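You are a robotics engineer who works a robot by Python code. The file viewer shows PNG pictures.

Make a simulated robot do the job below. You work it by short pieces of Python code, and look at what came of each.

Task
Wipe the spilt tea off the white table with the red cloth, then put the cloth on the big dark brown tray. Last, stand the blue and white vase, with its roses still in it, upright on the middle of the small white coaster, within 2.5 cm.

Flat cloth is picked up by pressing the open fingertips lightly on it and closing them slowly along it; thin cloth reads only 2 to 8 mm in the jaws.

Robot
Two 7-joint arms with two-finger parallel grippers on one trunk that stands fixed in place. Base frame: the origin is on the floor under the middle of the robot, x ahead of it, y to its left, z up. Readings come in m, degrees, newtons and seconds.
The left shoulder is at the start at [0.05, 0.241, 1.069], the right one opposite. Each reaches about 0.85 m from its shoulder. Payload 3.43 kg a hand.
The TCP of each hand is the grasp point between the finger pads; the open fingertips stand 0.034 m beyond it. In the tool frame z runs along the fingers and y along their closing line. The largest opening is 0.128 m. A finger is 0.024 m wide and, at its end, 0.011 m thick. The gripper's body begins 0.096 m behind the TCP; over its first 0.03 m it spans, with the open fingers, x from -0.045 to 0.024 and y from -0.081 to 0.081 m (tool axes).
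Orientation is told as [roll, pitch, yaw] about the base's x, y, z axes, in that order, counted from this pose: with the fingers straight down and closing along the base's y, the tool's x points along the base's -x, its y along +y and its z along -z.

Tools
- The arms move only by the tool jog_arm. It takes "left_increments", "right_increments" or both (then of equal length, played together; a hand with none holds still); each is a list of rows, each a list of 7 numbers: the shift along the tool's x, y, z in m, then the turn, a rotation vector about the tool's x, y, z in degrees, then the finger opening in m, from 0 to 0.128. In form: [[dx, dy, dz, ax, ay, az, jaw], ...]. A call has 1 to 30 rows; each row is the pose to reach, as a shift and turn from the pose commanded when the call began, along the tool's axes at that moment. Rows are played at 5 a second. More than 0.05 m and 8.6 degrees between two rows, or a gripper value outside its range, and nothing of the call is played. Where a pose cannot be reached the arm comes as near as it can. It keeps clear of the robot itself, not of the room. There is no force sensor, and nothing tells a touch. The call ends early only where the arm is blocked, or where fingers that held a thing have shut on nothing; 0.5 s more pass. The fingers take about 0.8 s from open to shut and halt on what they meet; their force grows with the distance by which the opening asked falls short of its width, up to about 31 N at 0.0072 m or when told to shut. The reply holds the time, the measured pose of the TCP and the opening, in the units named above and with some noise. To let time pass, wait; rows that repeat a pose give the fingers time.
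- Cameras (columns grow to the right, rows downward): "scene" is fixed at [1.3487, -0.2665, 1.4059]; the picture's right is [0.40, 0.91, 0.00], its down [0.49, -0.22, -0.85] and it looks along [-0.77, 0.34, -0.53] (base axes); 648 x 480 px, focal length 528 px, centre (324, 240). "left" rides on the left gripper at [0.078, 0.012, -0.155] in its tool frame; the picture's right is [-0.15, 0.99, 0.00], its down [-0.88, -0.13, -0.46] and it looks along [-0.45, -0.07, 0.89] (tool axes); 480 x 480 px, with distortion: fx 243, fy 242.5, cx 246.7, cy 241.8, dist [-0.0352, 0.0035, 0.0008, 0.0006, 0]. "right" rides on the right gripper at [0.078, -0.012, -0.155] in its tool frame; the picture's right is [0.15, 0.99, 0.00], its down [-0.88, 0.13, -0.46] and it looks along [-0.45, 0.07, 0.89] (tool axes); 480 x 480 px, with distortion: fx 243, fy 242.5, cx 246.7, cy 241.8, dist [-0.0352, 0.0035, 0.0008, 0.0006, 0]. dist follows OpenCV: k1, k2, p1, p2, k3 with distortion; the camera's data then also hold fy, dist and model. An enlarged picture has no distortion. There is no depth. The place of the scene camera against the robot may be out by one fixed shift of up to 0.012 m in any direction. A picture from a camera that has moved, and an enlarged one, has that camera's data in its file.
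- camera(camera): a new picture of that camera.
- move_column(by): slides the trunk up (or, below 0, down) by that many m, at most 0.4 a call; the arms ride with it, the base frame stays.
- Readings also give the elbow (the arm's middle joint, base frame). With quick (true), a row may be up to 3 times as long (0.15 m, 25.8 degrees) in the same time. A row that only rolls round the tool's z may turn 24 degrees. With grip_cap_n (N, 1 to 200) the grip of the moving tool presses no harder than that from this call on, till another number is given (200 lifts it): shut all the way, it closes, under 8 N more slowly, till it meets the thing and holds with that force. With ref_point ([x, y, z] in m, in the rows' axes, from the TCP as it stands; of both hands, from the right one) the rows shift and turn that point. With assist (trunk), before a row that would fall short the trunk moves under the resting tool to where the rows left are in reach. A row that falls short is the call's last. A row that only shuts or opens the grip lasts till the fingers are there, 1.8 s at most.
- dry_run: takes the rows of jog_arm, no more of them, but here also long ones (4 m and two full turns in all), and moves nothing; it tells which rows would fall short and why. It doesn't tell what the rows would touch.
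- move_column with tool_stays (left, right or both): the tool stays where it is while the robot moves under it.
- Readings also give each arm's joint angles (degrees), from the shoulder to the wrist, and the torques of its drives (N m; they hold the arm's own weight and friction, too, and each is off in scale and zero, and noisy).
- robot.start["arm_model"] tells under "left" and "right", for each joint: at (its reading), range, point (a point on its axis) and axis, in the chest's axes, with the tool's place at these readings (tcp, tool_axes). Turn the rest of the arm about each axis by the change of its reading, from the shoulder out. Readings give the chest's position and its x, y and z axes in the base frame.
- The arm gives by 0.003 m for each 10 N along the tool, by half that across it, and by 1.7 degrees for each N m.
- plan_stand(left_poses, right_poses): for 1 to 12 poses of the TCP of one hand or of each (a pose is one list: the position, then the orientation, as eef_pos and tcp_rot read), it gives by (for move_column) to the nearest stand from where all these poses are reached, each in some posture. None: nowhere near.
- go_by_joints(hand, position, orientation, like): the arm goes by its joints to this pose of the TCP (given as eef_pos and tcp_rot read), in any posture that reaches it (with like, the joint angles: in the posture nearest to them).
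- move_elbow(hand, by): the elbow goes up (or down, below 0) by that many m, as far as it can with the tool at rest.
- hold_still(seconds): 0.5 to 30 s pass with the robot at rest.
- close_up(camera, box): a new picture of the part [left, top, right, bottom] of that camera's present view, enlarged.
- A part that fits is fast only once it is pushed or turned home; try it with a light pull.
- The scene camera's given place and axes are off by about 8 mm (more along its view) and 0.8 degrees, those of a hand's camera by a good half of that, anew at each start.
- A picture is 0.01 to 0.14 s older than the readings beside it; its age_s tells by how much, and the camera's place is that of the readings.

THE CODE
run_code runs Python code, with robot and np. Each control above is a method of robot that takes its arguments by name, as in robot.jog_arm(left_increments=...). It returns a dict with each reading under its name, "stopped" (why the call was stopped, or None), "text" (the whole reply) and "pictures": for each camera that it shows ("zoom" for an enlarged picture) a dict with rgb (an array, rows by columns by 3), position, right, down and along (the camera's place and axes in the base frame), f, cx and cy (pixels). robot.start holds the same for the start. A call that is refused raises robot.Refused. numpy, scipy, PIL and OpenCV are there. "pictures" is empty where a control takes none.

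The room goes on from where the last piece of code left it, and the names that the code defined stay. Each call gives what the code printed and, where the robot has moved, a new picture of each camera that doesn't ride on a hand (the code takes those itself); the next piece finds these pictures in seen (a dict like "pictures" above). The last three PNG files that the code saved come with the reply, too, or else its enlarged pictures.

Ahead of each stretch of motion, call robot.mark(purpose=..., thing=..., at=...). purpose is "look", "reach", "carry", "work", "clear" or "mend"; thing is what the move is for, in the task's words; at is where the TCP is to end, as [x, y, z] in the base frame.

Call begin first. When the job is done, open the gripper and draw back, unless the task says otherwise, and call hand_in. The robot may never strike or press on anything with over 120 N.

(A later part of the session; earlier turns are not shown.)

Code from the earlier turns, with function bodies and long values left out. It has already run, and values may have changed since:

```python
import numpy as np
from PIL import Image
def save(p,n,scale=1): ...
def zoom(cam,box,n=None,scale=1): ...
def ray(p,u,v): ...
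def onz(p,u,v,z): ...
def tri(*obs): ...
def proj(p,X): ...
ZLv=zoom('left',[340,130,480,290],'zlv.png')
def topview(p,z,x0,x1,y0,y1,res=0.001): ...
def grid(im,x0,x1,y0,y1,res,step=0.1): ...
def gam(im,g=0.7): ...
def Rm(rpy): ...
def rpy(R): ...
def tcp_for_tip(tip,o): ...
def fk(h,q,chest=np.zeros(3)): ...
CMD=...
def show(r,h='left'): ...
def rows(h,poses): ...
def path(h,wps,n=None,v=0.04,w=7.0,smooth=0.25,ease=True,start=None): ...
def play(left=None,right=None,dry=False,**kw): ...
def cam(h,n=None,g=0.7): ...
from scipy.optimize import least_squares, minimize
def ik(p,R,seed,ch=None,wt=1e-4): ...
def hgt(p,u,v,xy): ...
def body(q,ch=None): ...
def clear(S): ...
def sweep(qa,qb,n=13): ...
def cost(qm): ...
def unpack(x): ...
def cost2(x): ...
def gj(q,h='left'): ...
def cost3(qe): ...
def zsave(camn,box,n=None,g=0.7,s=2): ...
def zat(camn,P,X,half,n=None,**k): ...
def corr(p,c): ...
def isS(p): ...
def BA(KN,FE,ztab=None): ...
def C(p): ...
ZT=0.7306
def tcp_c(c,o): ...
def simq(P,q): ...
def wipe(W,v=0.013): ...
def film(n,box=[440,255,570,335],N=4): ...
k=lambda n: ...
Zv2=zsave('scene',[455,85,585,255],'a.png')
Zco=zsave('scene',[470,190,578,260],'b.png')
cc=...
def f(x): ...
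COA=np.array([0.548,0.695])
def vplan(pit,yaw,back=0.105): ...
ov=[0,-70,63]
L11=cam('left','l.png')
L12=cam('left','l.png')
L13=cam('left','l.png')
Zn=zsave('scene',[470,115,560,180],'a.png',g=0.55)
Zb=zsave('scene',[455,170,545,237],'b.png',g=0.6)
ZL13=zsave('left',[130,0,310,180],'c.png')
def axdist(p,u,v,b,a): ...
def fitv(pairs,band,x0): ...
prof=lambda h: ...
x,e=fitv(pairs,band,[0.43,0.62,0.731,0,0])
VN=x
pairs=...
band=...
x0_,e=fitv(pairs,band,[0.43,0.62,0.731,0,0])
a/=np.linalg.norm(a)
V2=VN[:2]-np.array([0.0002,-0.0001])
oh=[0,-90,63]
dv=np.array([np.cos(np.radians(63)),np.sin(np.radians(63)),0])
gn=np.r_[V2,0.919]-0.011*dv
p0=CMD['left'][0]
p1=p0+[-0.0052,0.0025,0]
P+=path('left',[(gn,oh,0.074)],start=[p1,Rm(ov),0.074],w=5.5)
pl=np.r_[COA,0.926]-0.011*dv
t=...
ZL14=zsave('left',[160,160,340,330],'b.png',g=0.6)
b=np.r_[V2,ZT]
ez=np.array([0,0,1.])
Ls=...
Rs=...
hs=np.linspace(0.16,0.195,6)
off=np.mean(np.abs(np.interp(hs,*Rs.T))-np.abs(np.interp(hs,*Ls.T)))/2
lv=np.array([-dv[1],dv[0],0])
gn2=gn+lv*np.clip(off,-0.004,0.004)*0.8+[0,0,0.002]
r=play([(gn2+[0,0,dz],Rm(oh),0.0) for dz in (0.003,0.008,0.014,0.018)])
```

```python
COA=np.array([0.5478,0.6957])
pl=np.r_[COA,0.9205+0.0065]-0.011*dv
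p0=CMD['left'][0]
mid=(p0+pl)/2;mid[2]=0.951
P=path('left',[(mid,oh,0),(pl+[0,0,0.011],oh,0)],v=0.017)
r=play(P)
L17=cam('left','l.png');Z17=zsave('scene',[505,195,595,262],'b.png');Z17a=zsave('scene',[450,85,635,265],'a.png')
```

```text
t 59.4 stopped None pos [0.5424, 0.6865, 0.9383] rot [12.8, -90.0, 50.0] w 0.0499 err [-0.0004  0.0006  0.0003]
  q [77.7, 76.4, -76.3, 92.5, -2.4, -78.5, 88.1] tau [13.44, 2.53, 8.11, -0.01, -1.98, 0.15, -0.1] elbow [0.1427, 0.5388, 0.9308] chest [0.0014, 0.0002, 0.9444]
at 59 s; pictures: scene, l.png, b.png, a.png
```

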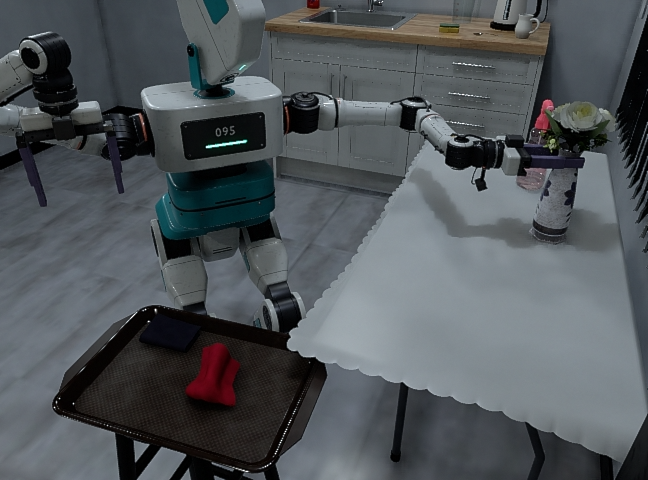

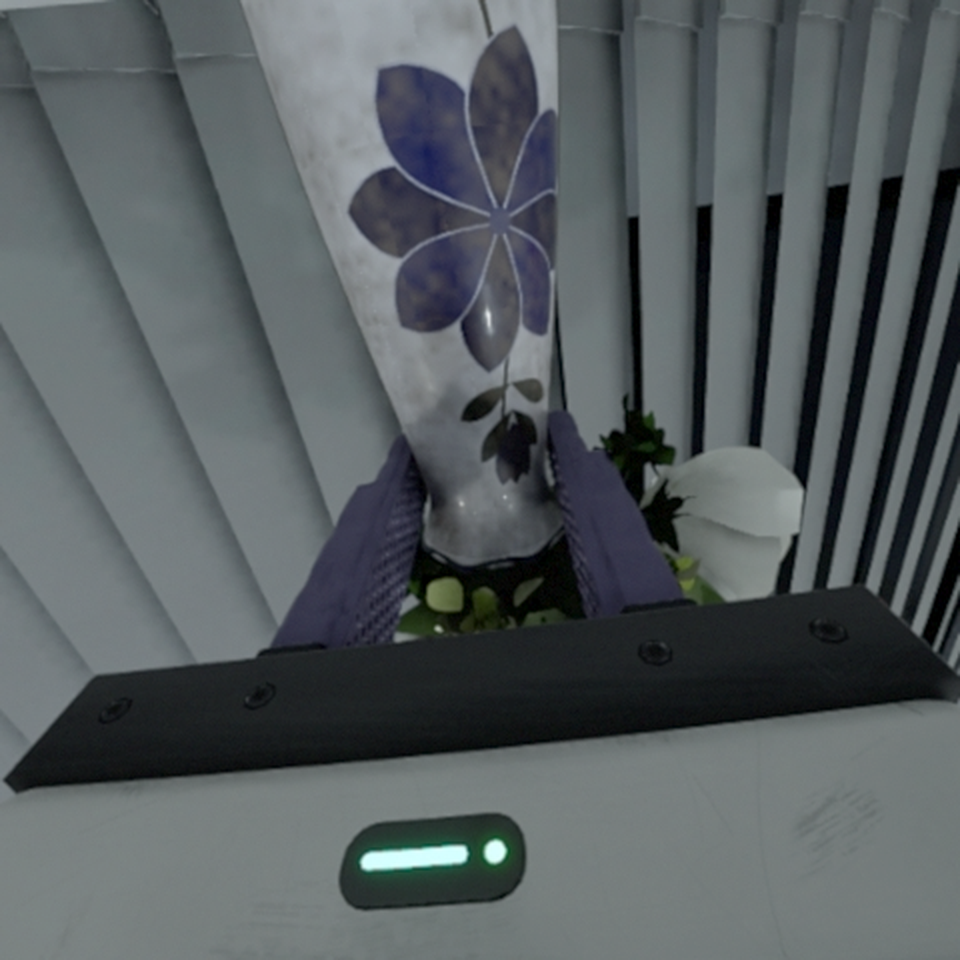

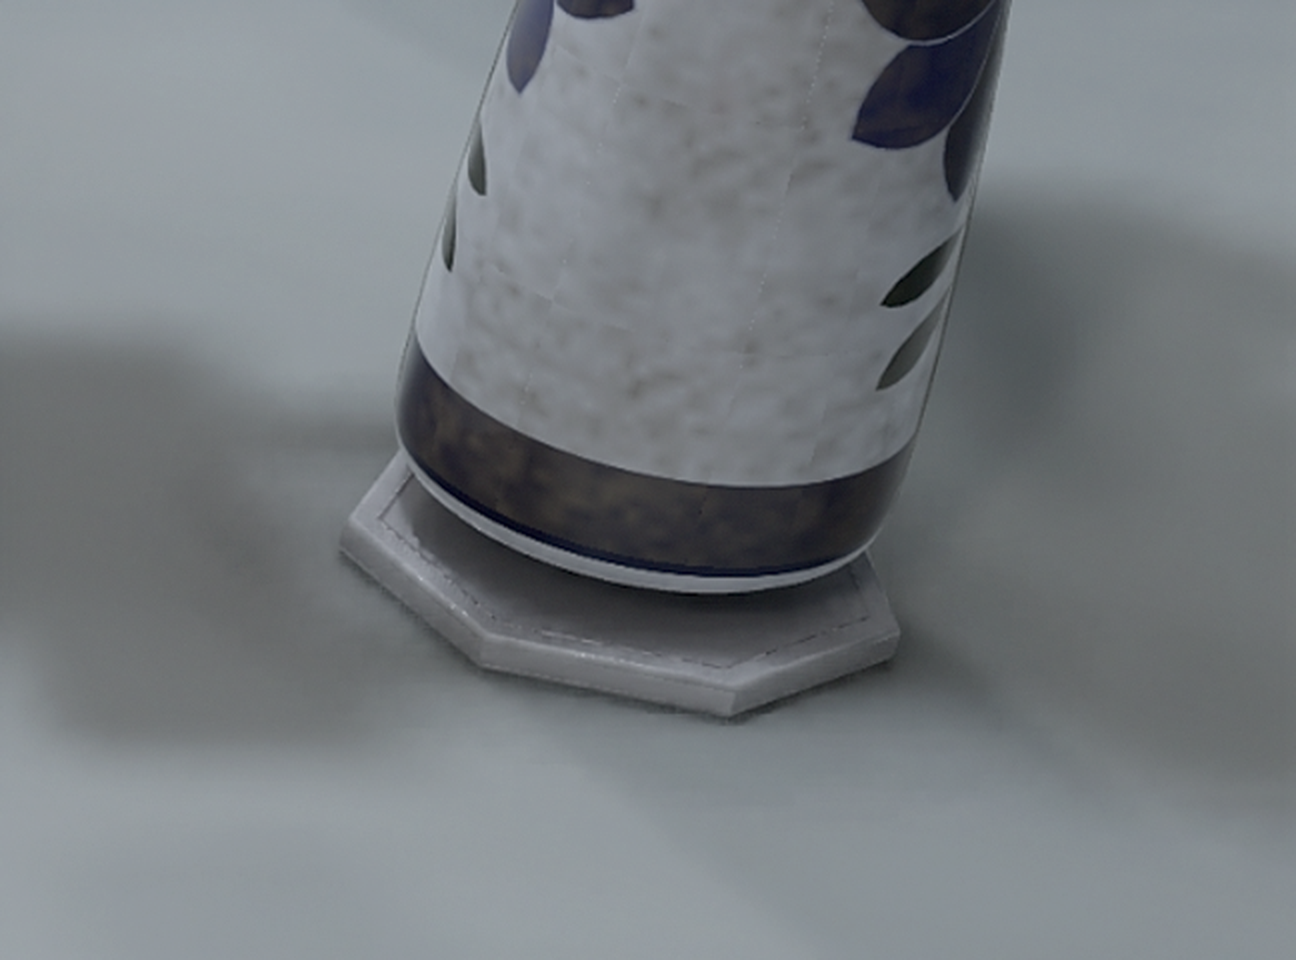

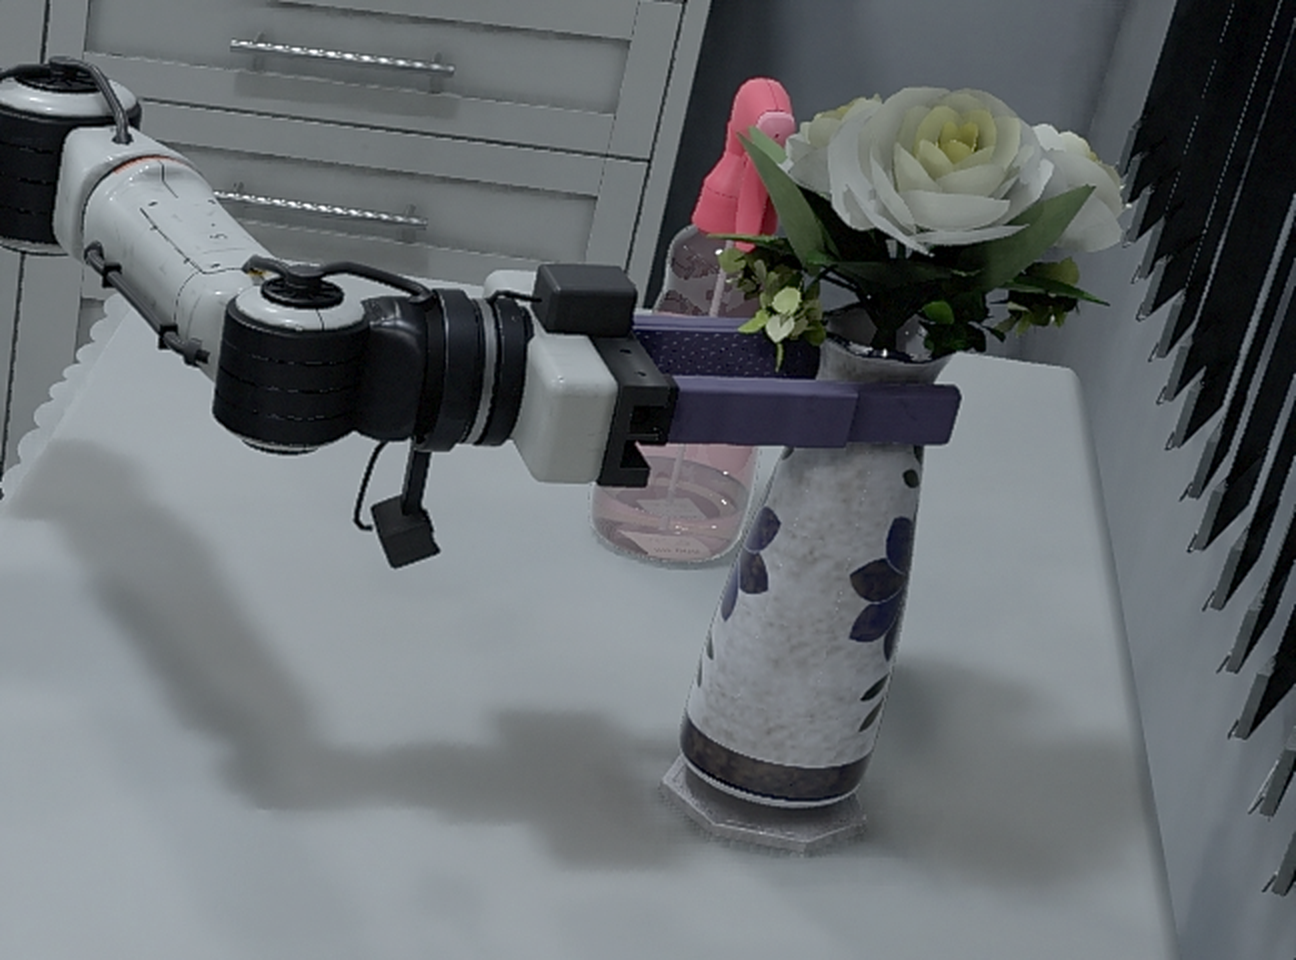

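```python
def bandfit(p,pts,z):
    X=np.array([onz(C(p),u/2,v/2,z)[:2] for u,v in pts])
    s=least_squares(lambda c:np.linalg.norm(X-c,axis=1)-0.0405,COA);return s.x
c=bandfit(Z17,[(417,340),(440,381),(490,417),(560,449),(650,475),(760,487),(840,479),(890,458),(912,438)],ZT+0.0165+0.0236);print(c,c-COA)
cor=np.clip(COA-c,-0.003,0.003)
pl2=pl+np.r_[cor,0]
r=play([(pl2+[0,0,dz],Rm(oh),0.0) for dz in (0.007,0.0035,0.001,-0.001)])
Z18=zsave('scene',[505,195,595,262],'b.png')
```

```text
[0.5447 0.6974] [-0.0031  0.0017]
t 60.4 stopped None pos [0.5454, 0.6839, 0.9287] rot [-147.5, -89.7, -149.6] w 0.0499 err [-0.0004 -0.0003  0.0027]
  q [80.1, 75.9, -81.1, 91.9, -2.8, -78.7, 90.8] tau [10.82, 1.65, 6.59, 0.04, -1.21, 0.0, -0.05] elbow [0.1424, 0.5384, 0.9293] chest [0.0012, -0.0, 0.944]
at 60 s; pictures: scene, b.png
```

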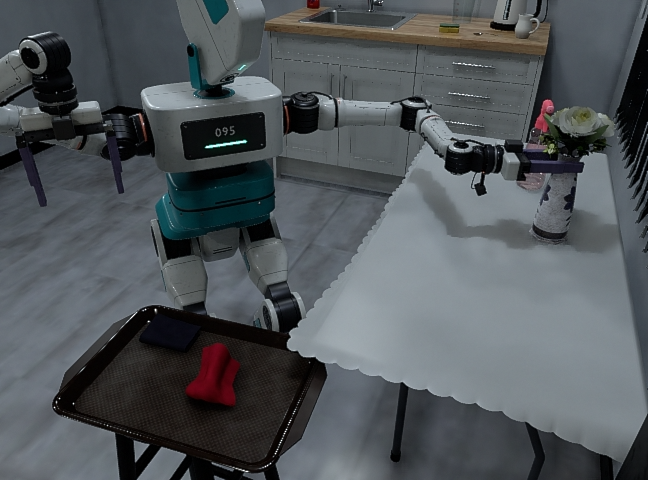

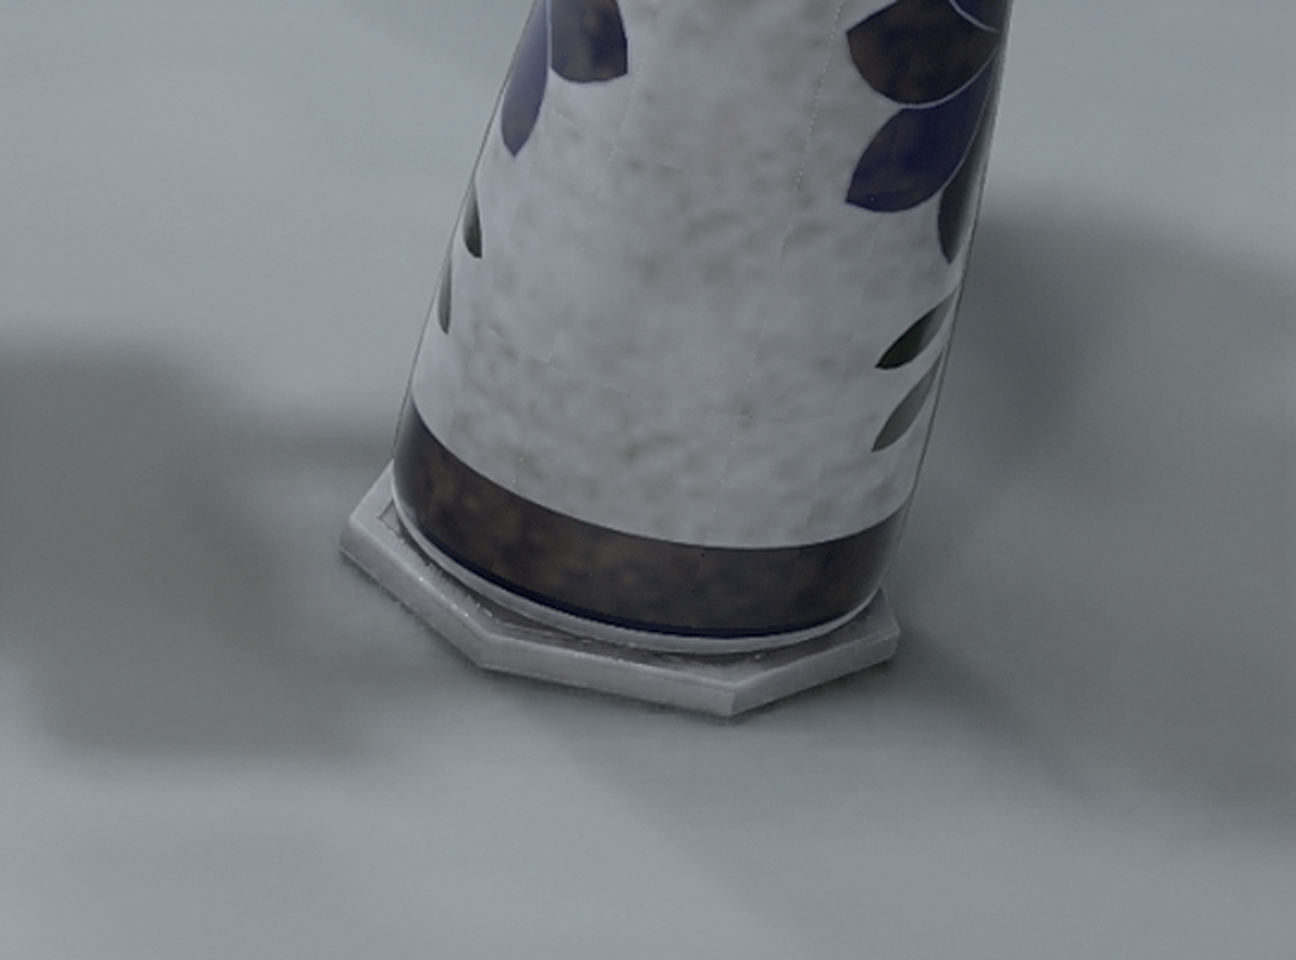

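```python
p0=CMD['left'][0];pe=p0-0.16*dv+[0,0,-0.012]
P=[(p0,Rm(oh),0.055),(p0,Rm(oh),0.078)]
P+=path('left',[(p0-0.03*dv+[0,0,-0.01],oh,0.082),(p0-0.10*dv+[0,0,-0.012],oh,0.085),(pe,oh,0.11)],start=[p0,Rm(oh),0.078],v=0.028)
t=play(P,dry=True)['text'];assert 'every row' in t
robot.mark(purpose='clear',thing='blue and white vase',at=[float(x) for x in pe])
r=play(P)
L19=cam('left','l.png');Z19=zsave('scene',[505,195,595,262],'b.png');Z19a=zsave('scene',[400,85,648,380],'a.png')
```

```text
every row is in reach
t 63.8 stopped None pos [0.4724, 0.54, 0.9143] rot [-128.2, -89.8, -169.2] w 0.1099 err [-0.0008 -0.0016  0.0003]
  q [75.0, 75.4, -79.4, 122.5, -4.9, -109.4, 91.5] tau [9.58, 1.83, 5.88, -0.11, -1.09, -0.13, -0.09] elbow [0.1478, 0.5363, 0.9243] chest [0.0012, -0.0001, 0.944]
at 64 s; pictures: scene, l.png, b.png, a.png
```

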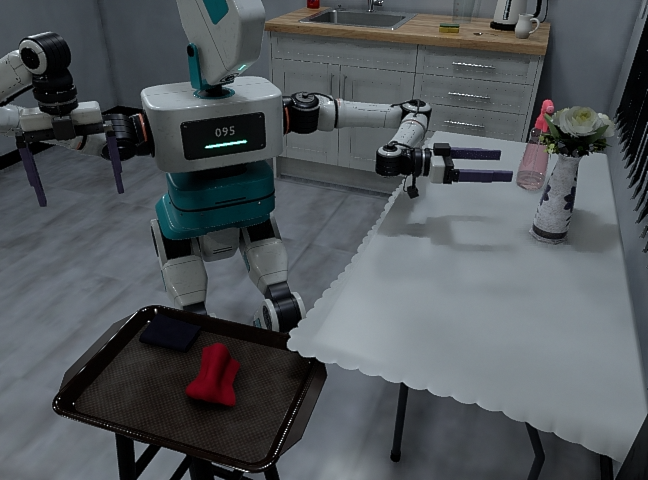

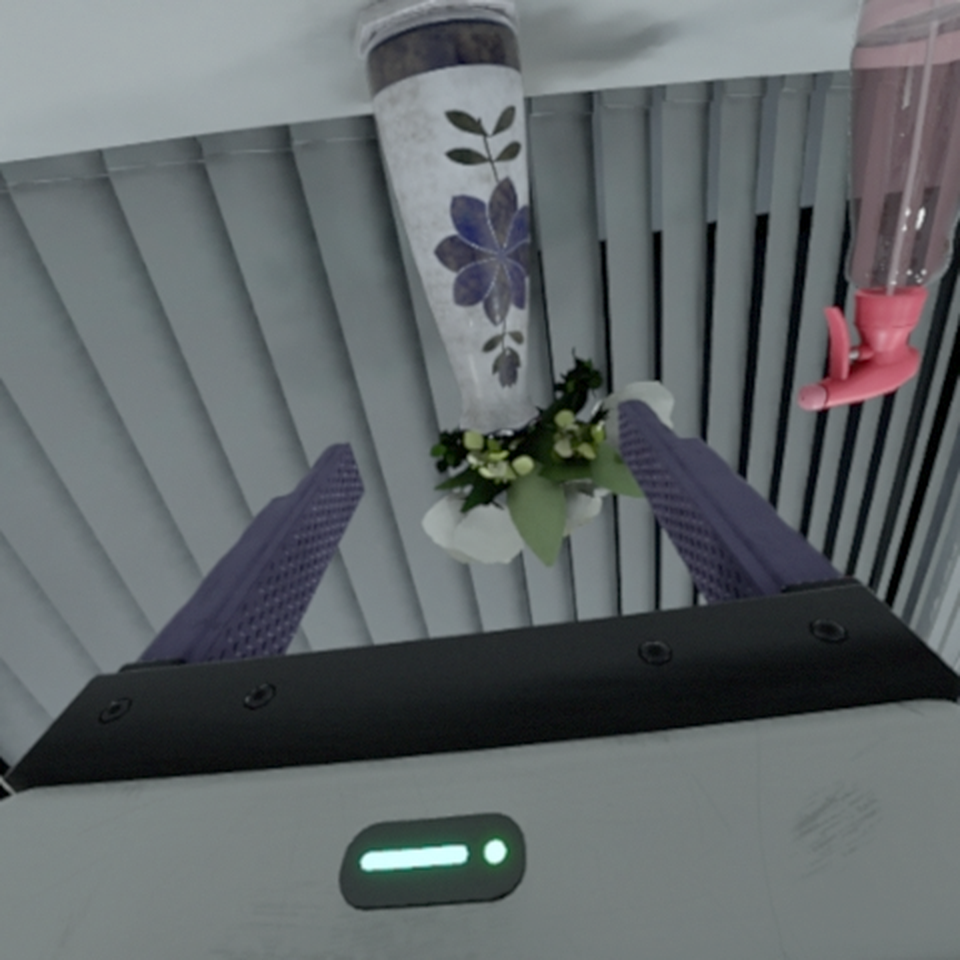

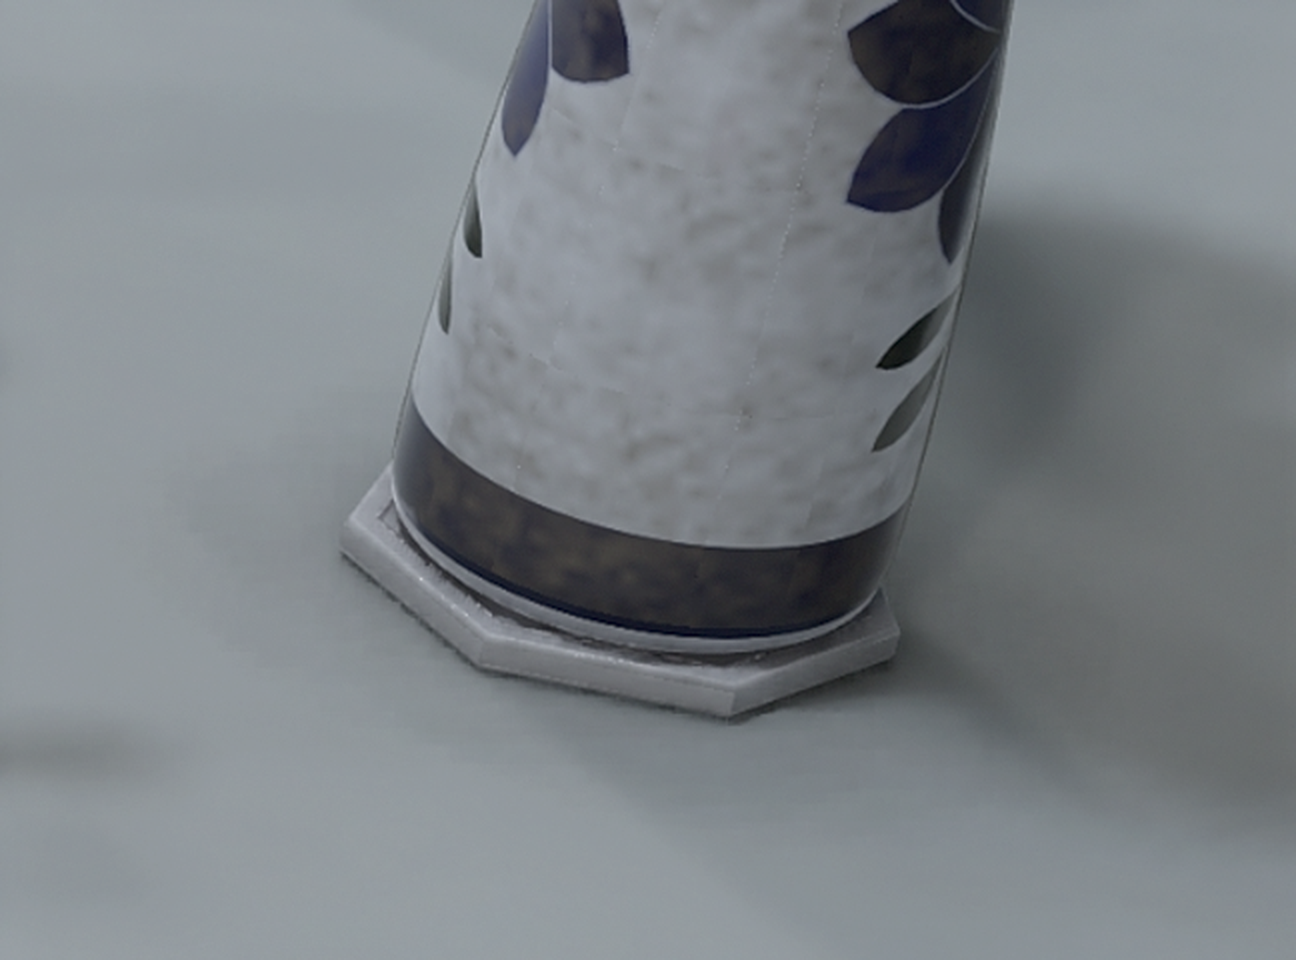

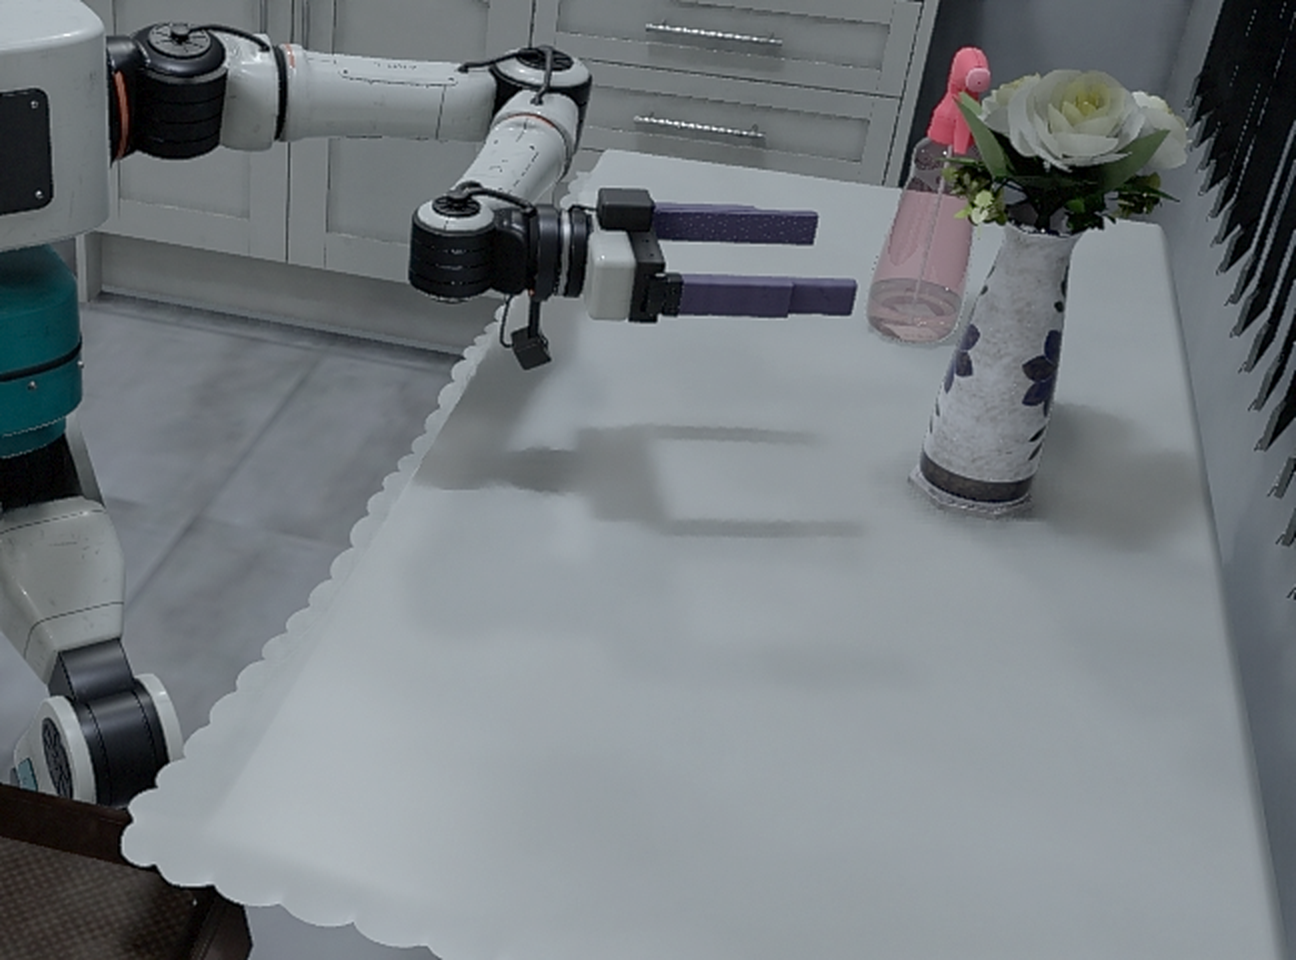

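```python
c=bandfit(Z19,[(413,403),(436,440),(490,479),(560,510),(650,537),(760,548),(830,542),(880,523),(906,502)],ZT+0.0075+0.0236);print(c,np.linalg.norm(c-cc.mean(0)[:2]))
F4=film('a.png');zsave('scene',[40,280,340,480],'b.png',g=0.6)
```

```text
[0.549  0.6953] 0.0018602599806968162
at 64 s; pictures: a.png, b.png
```

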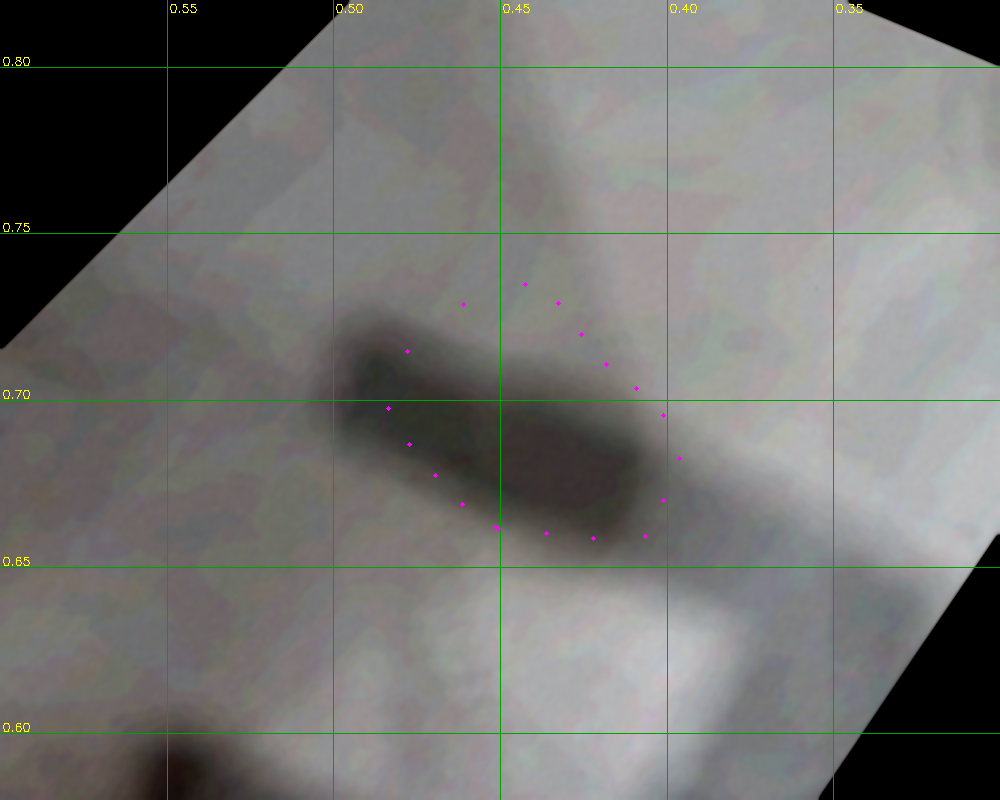

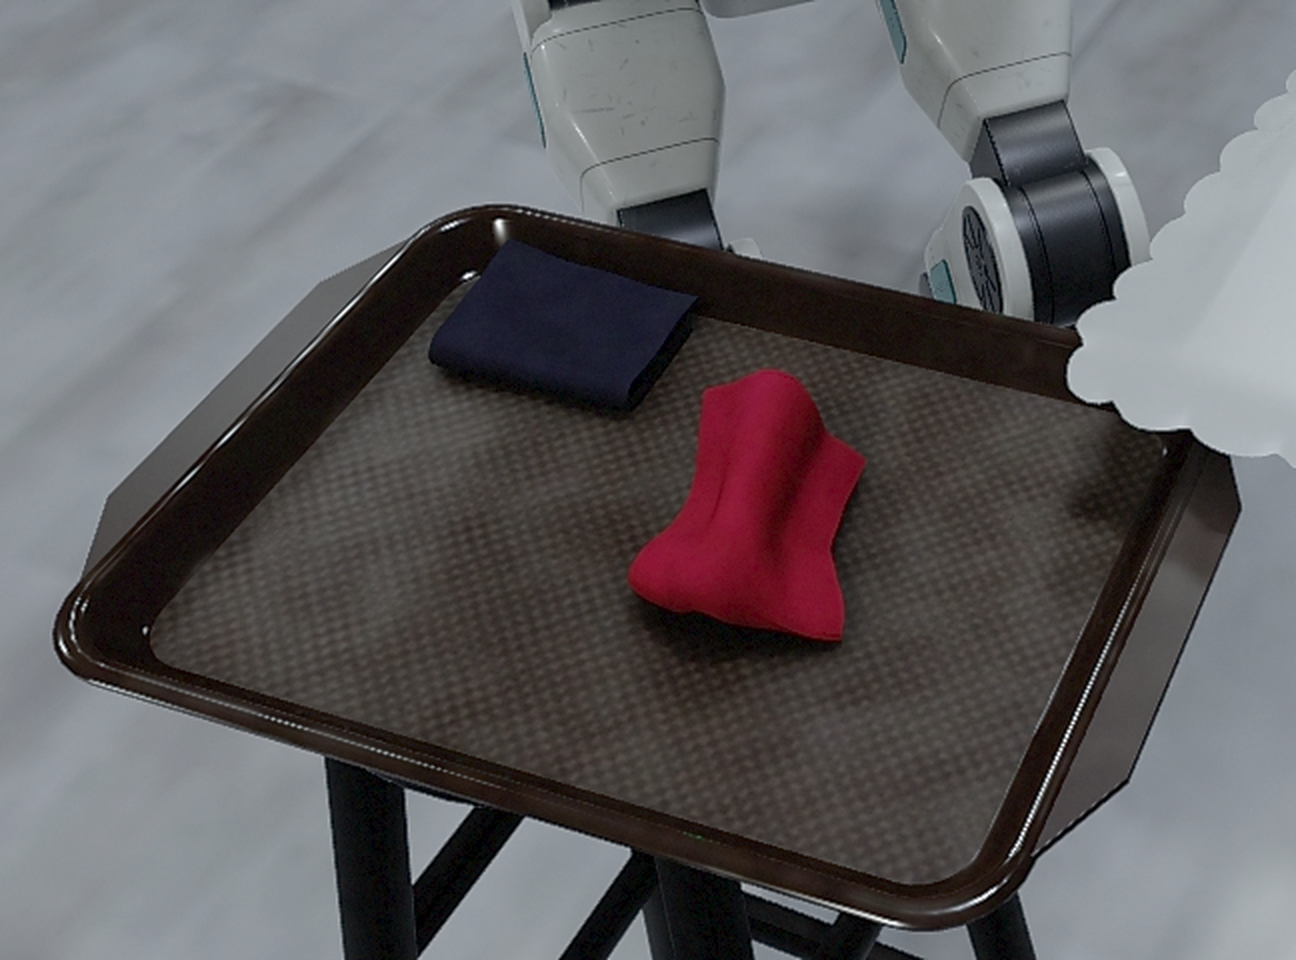

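Request:
hand_in()

```text
Handed in.
```

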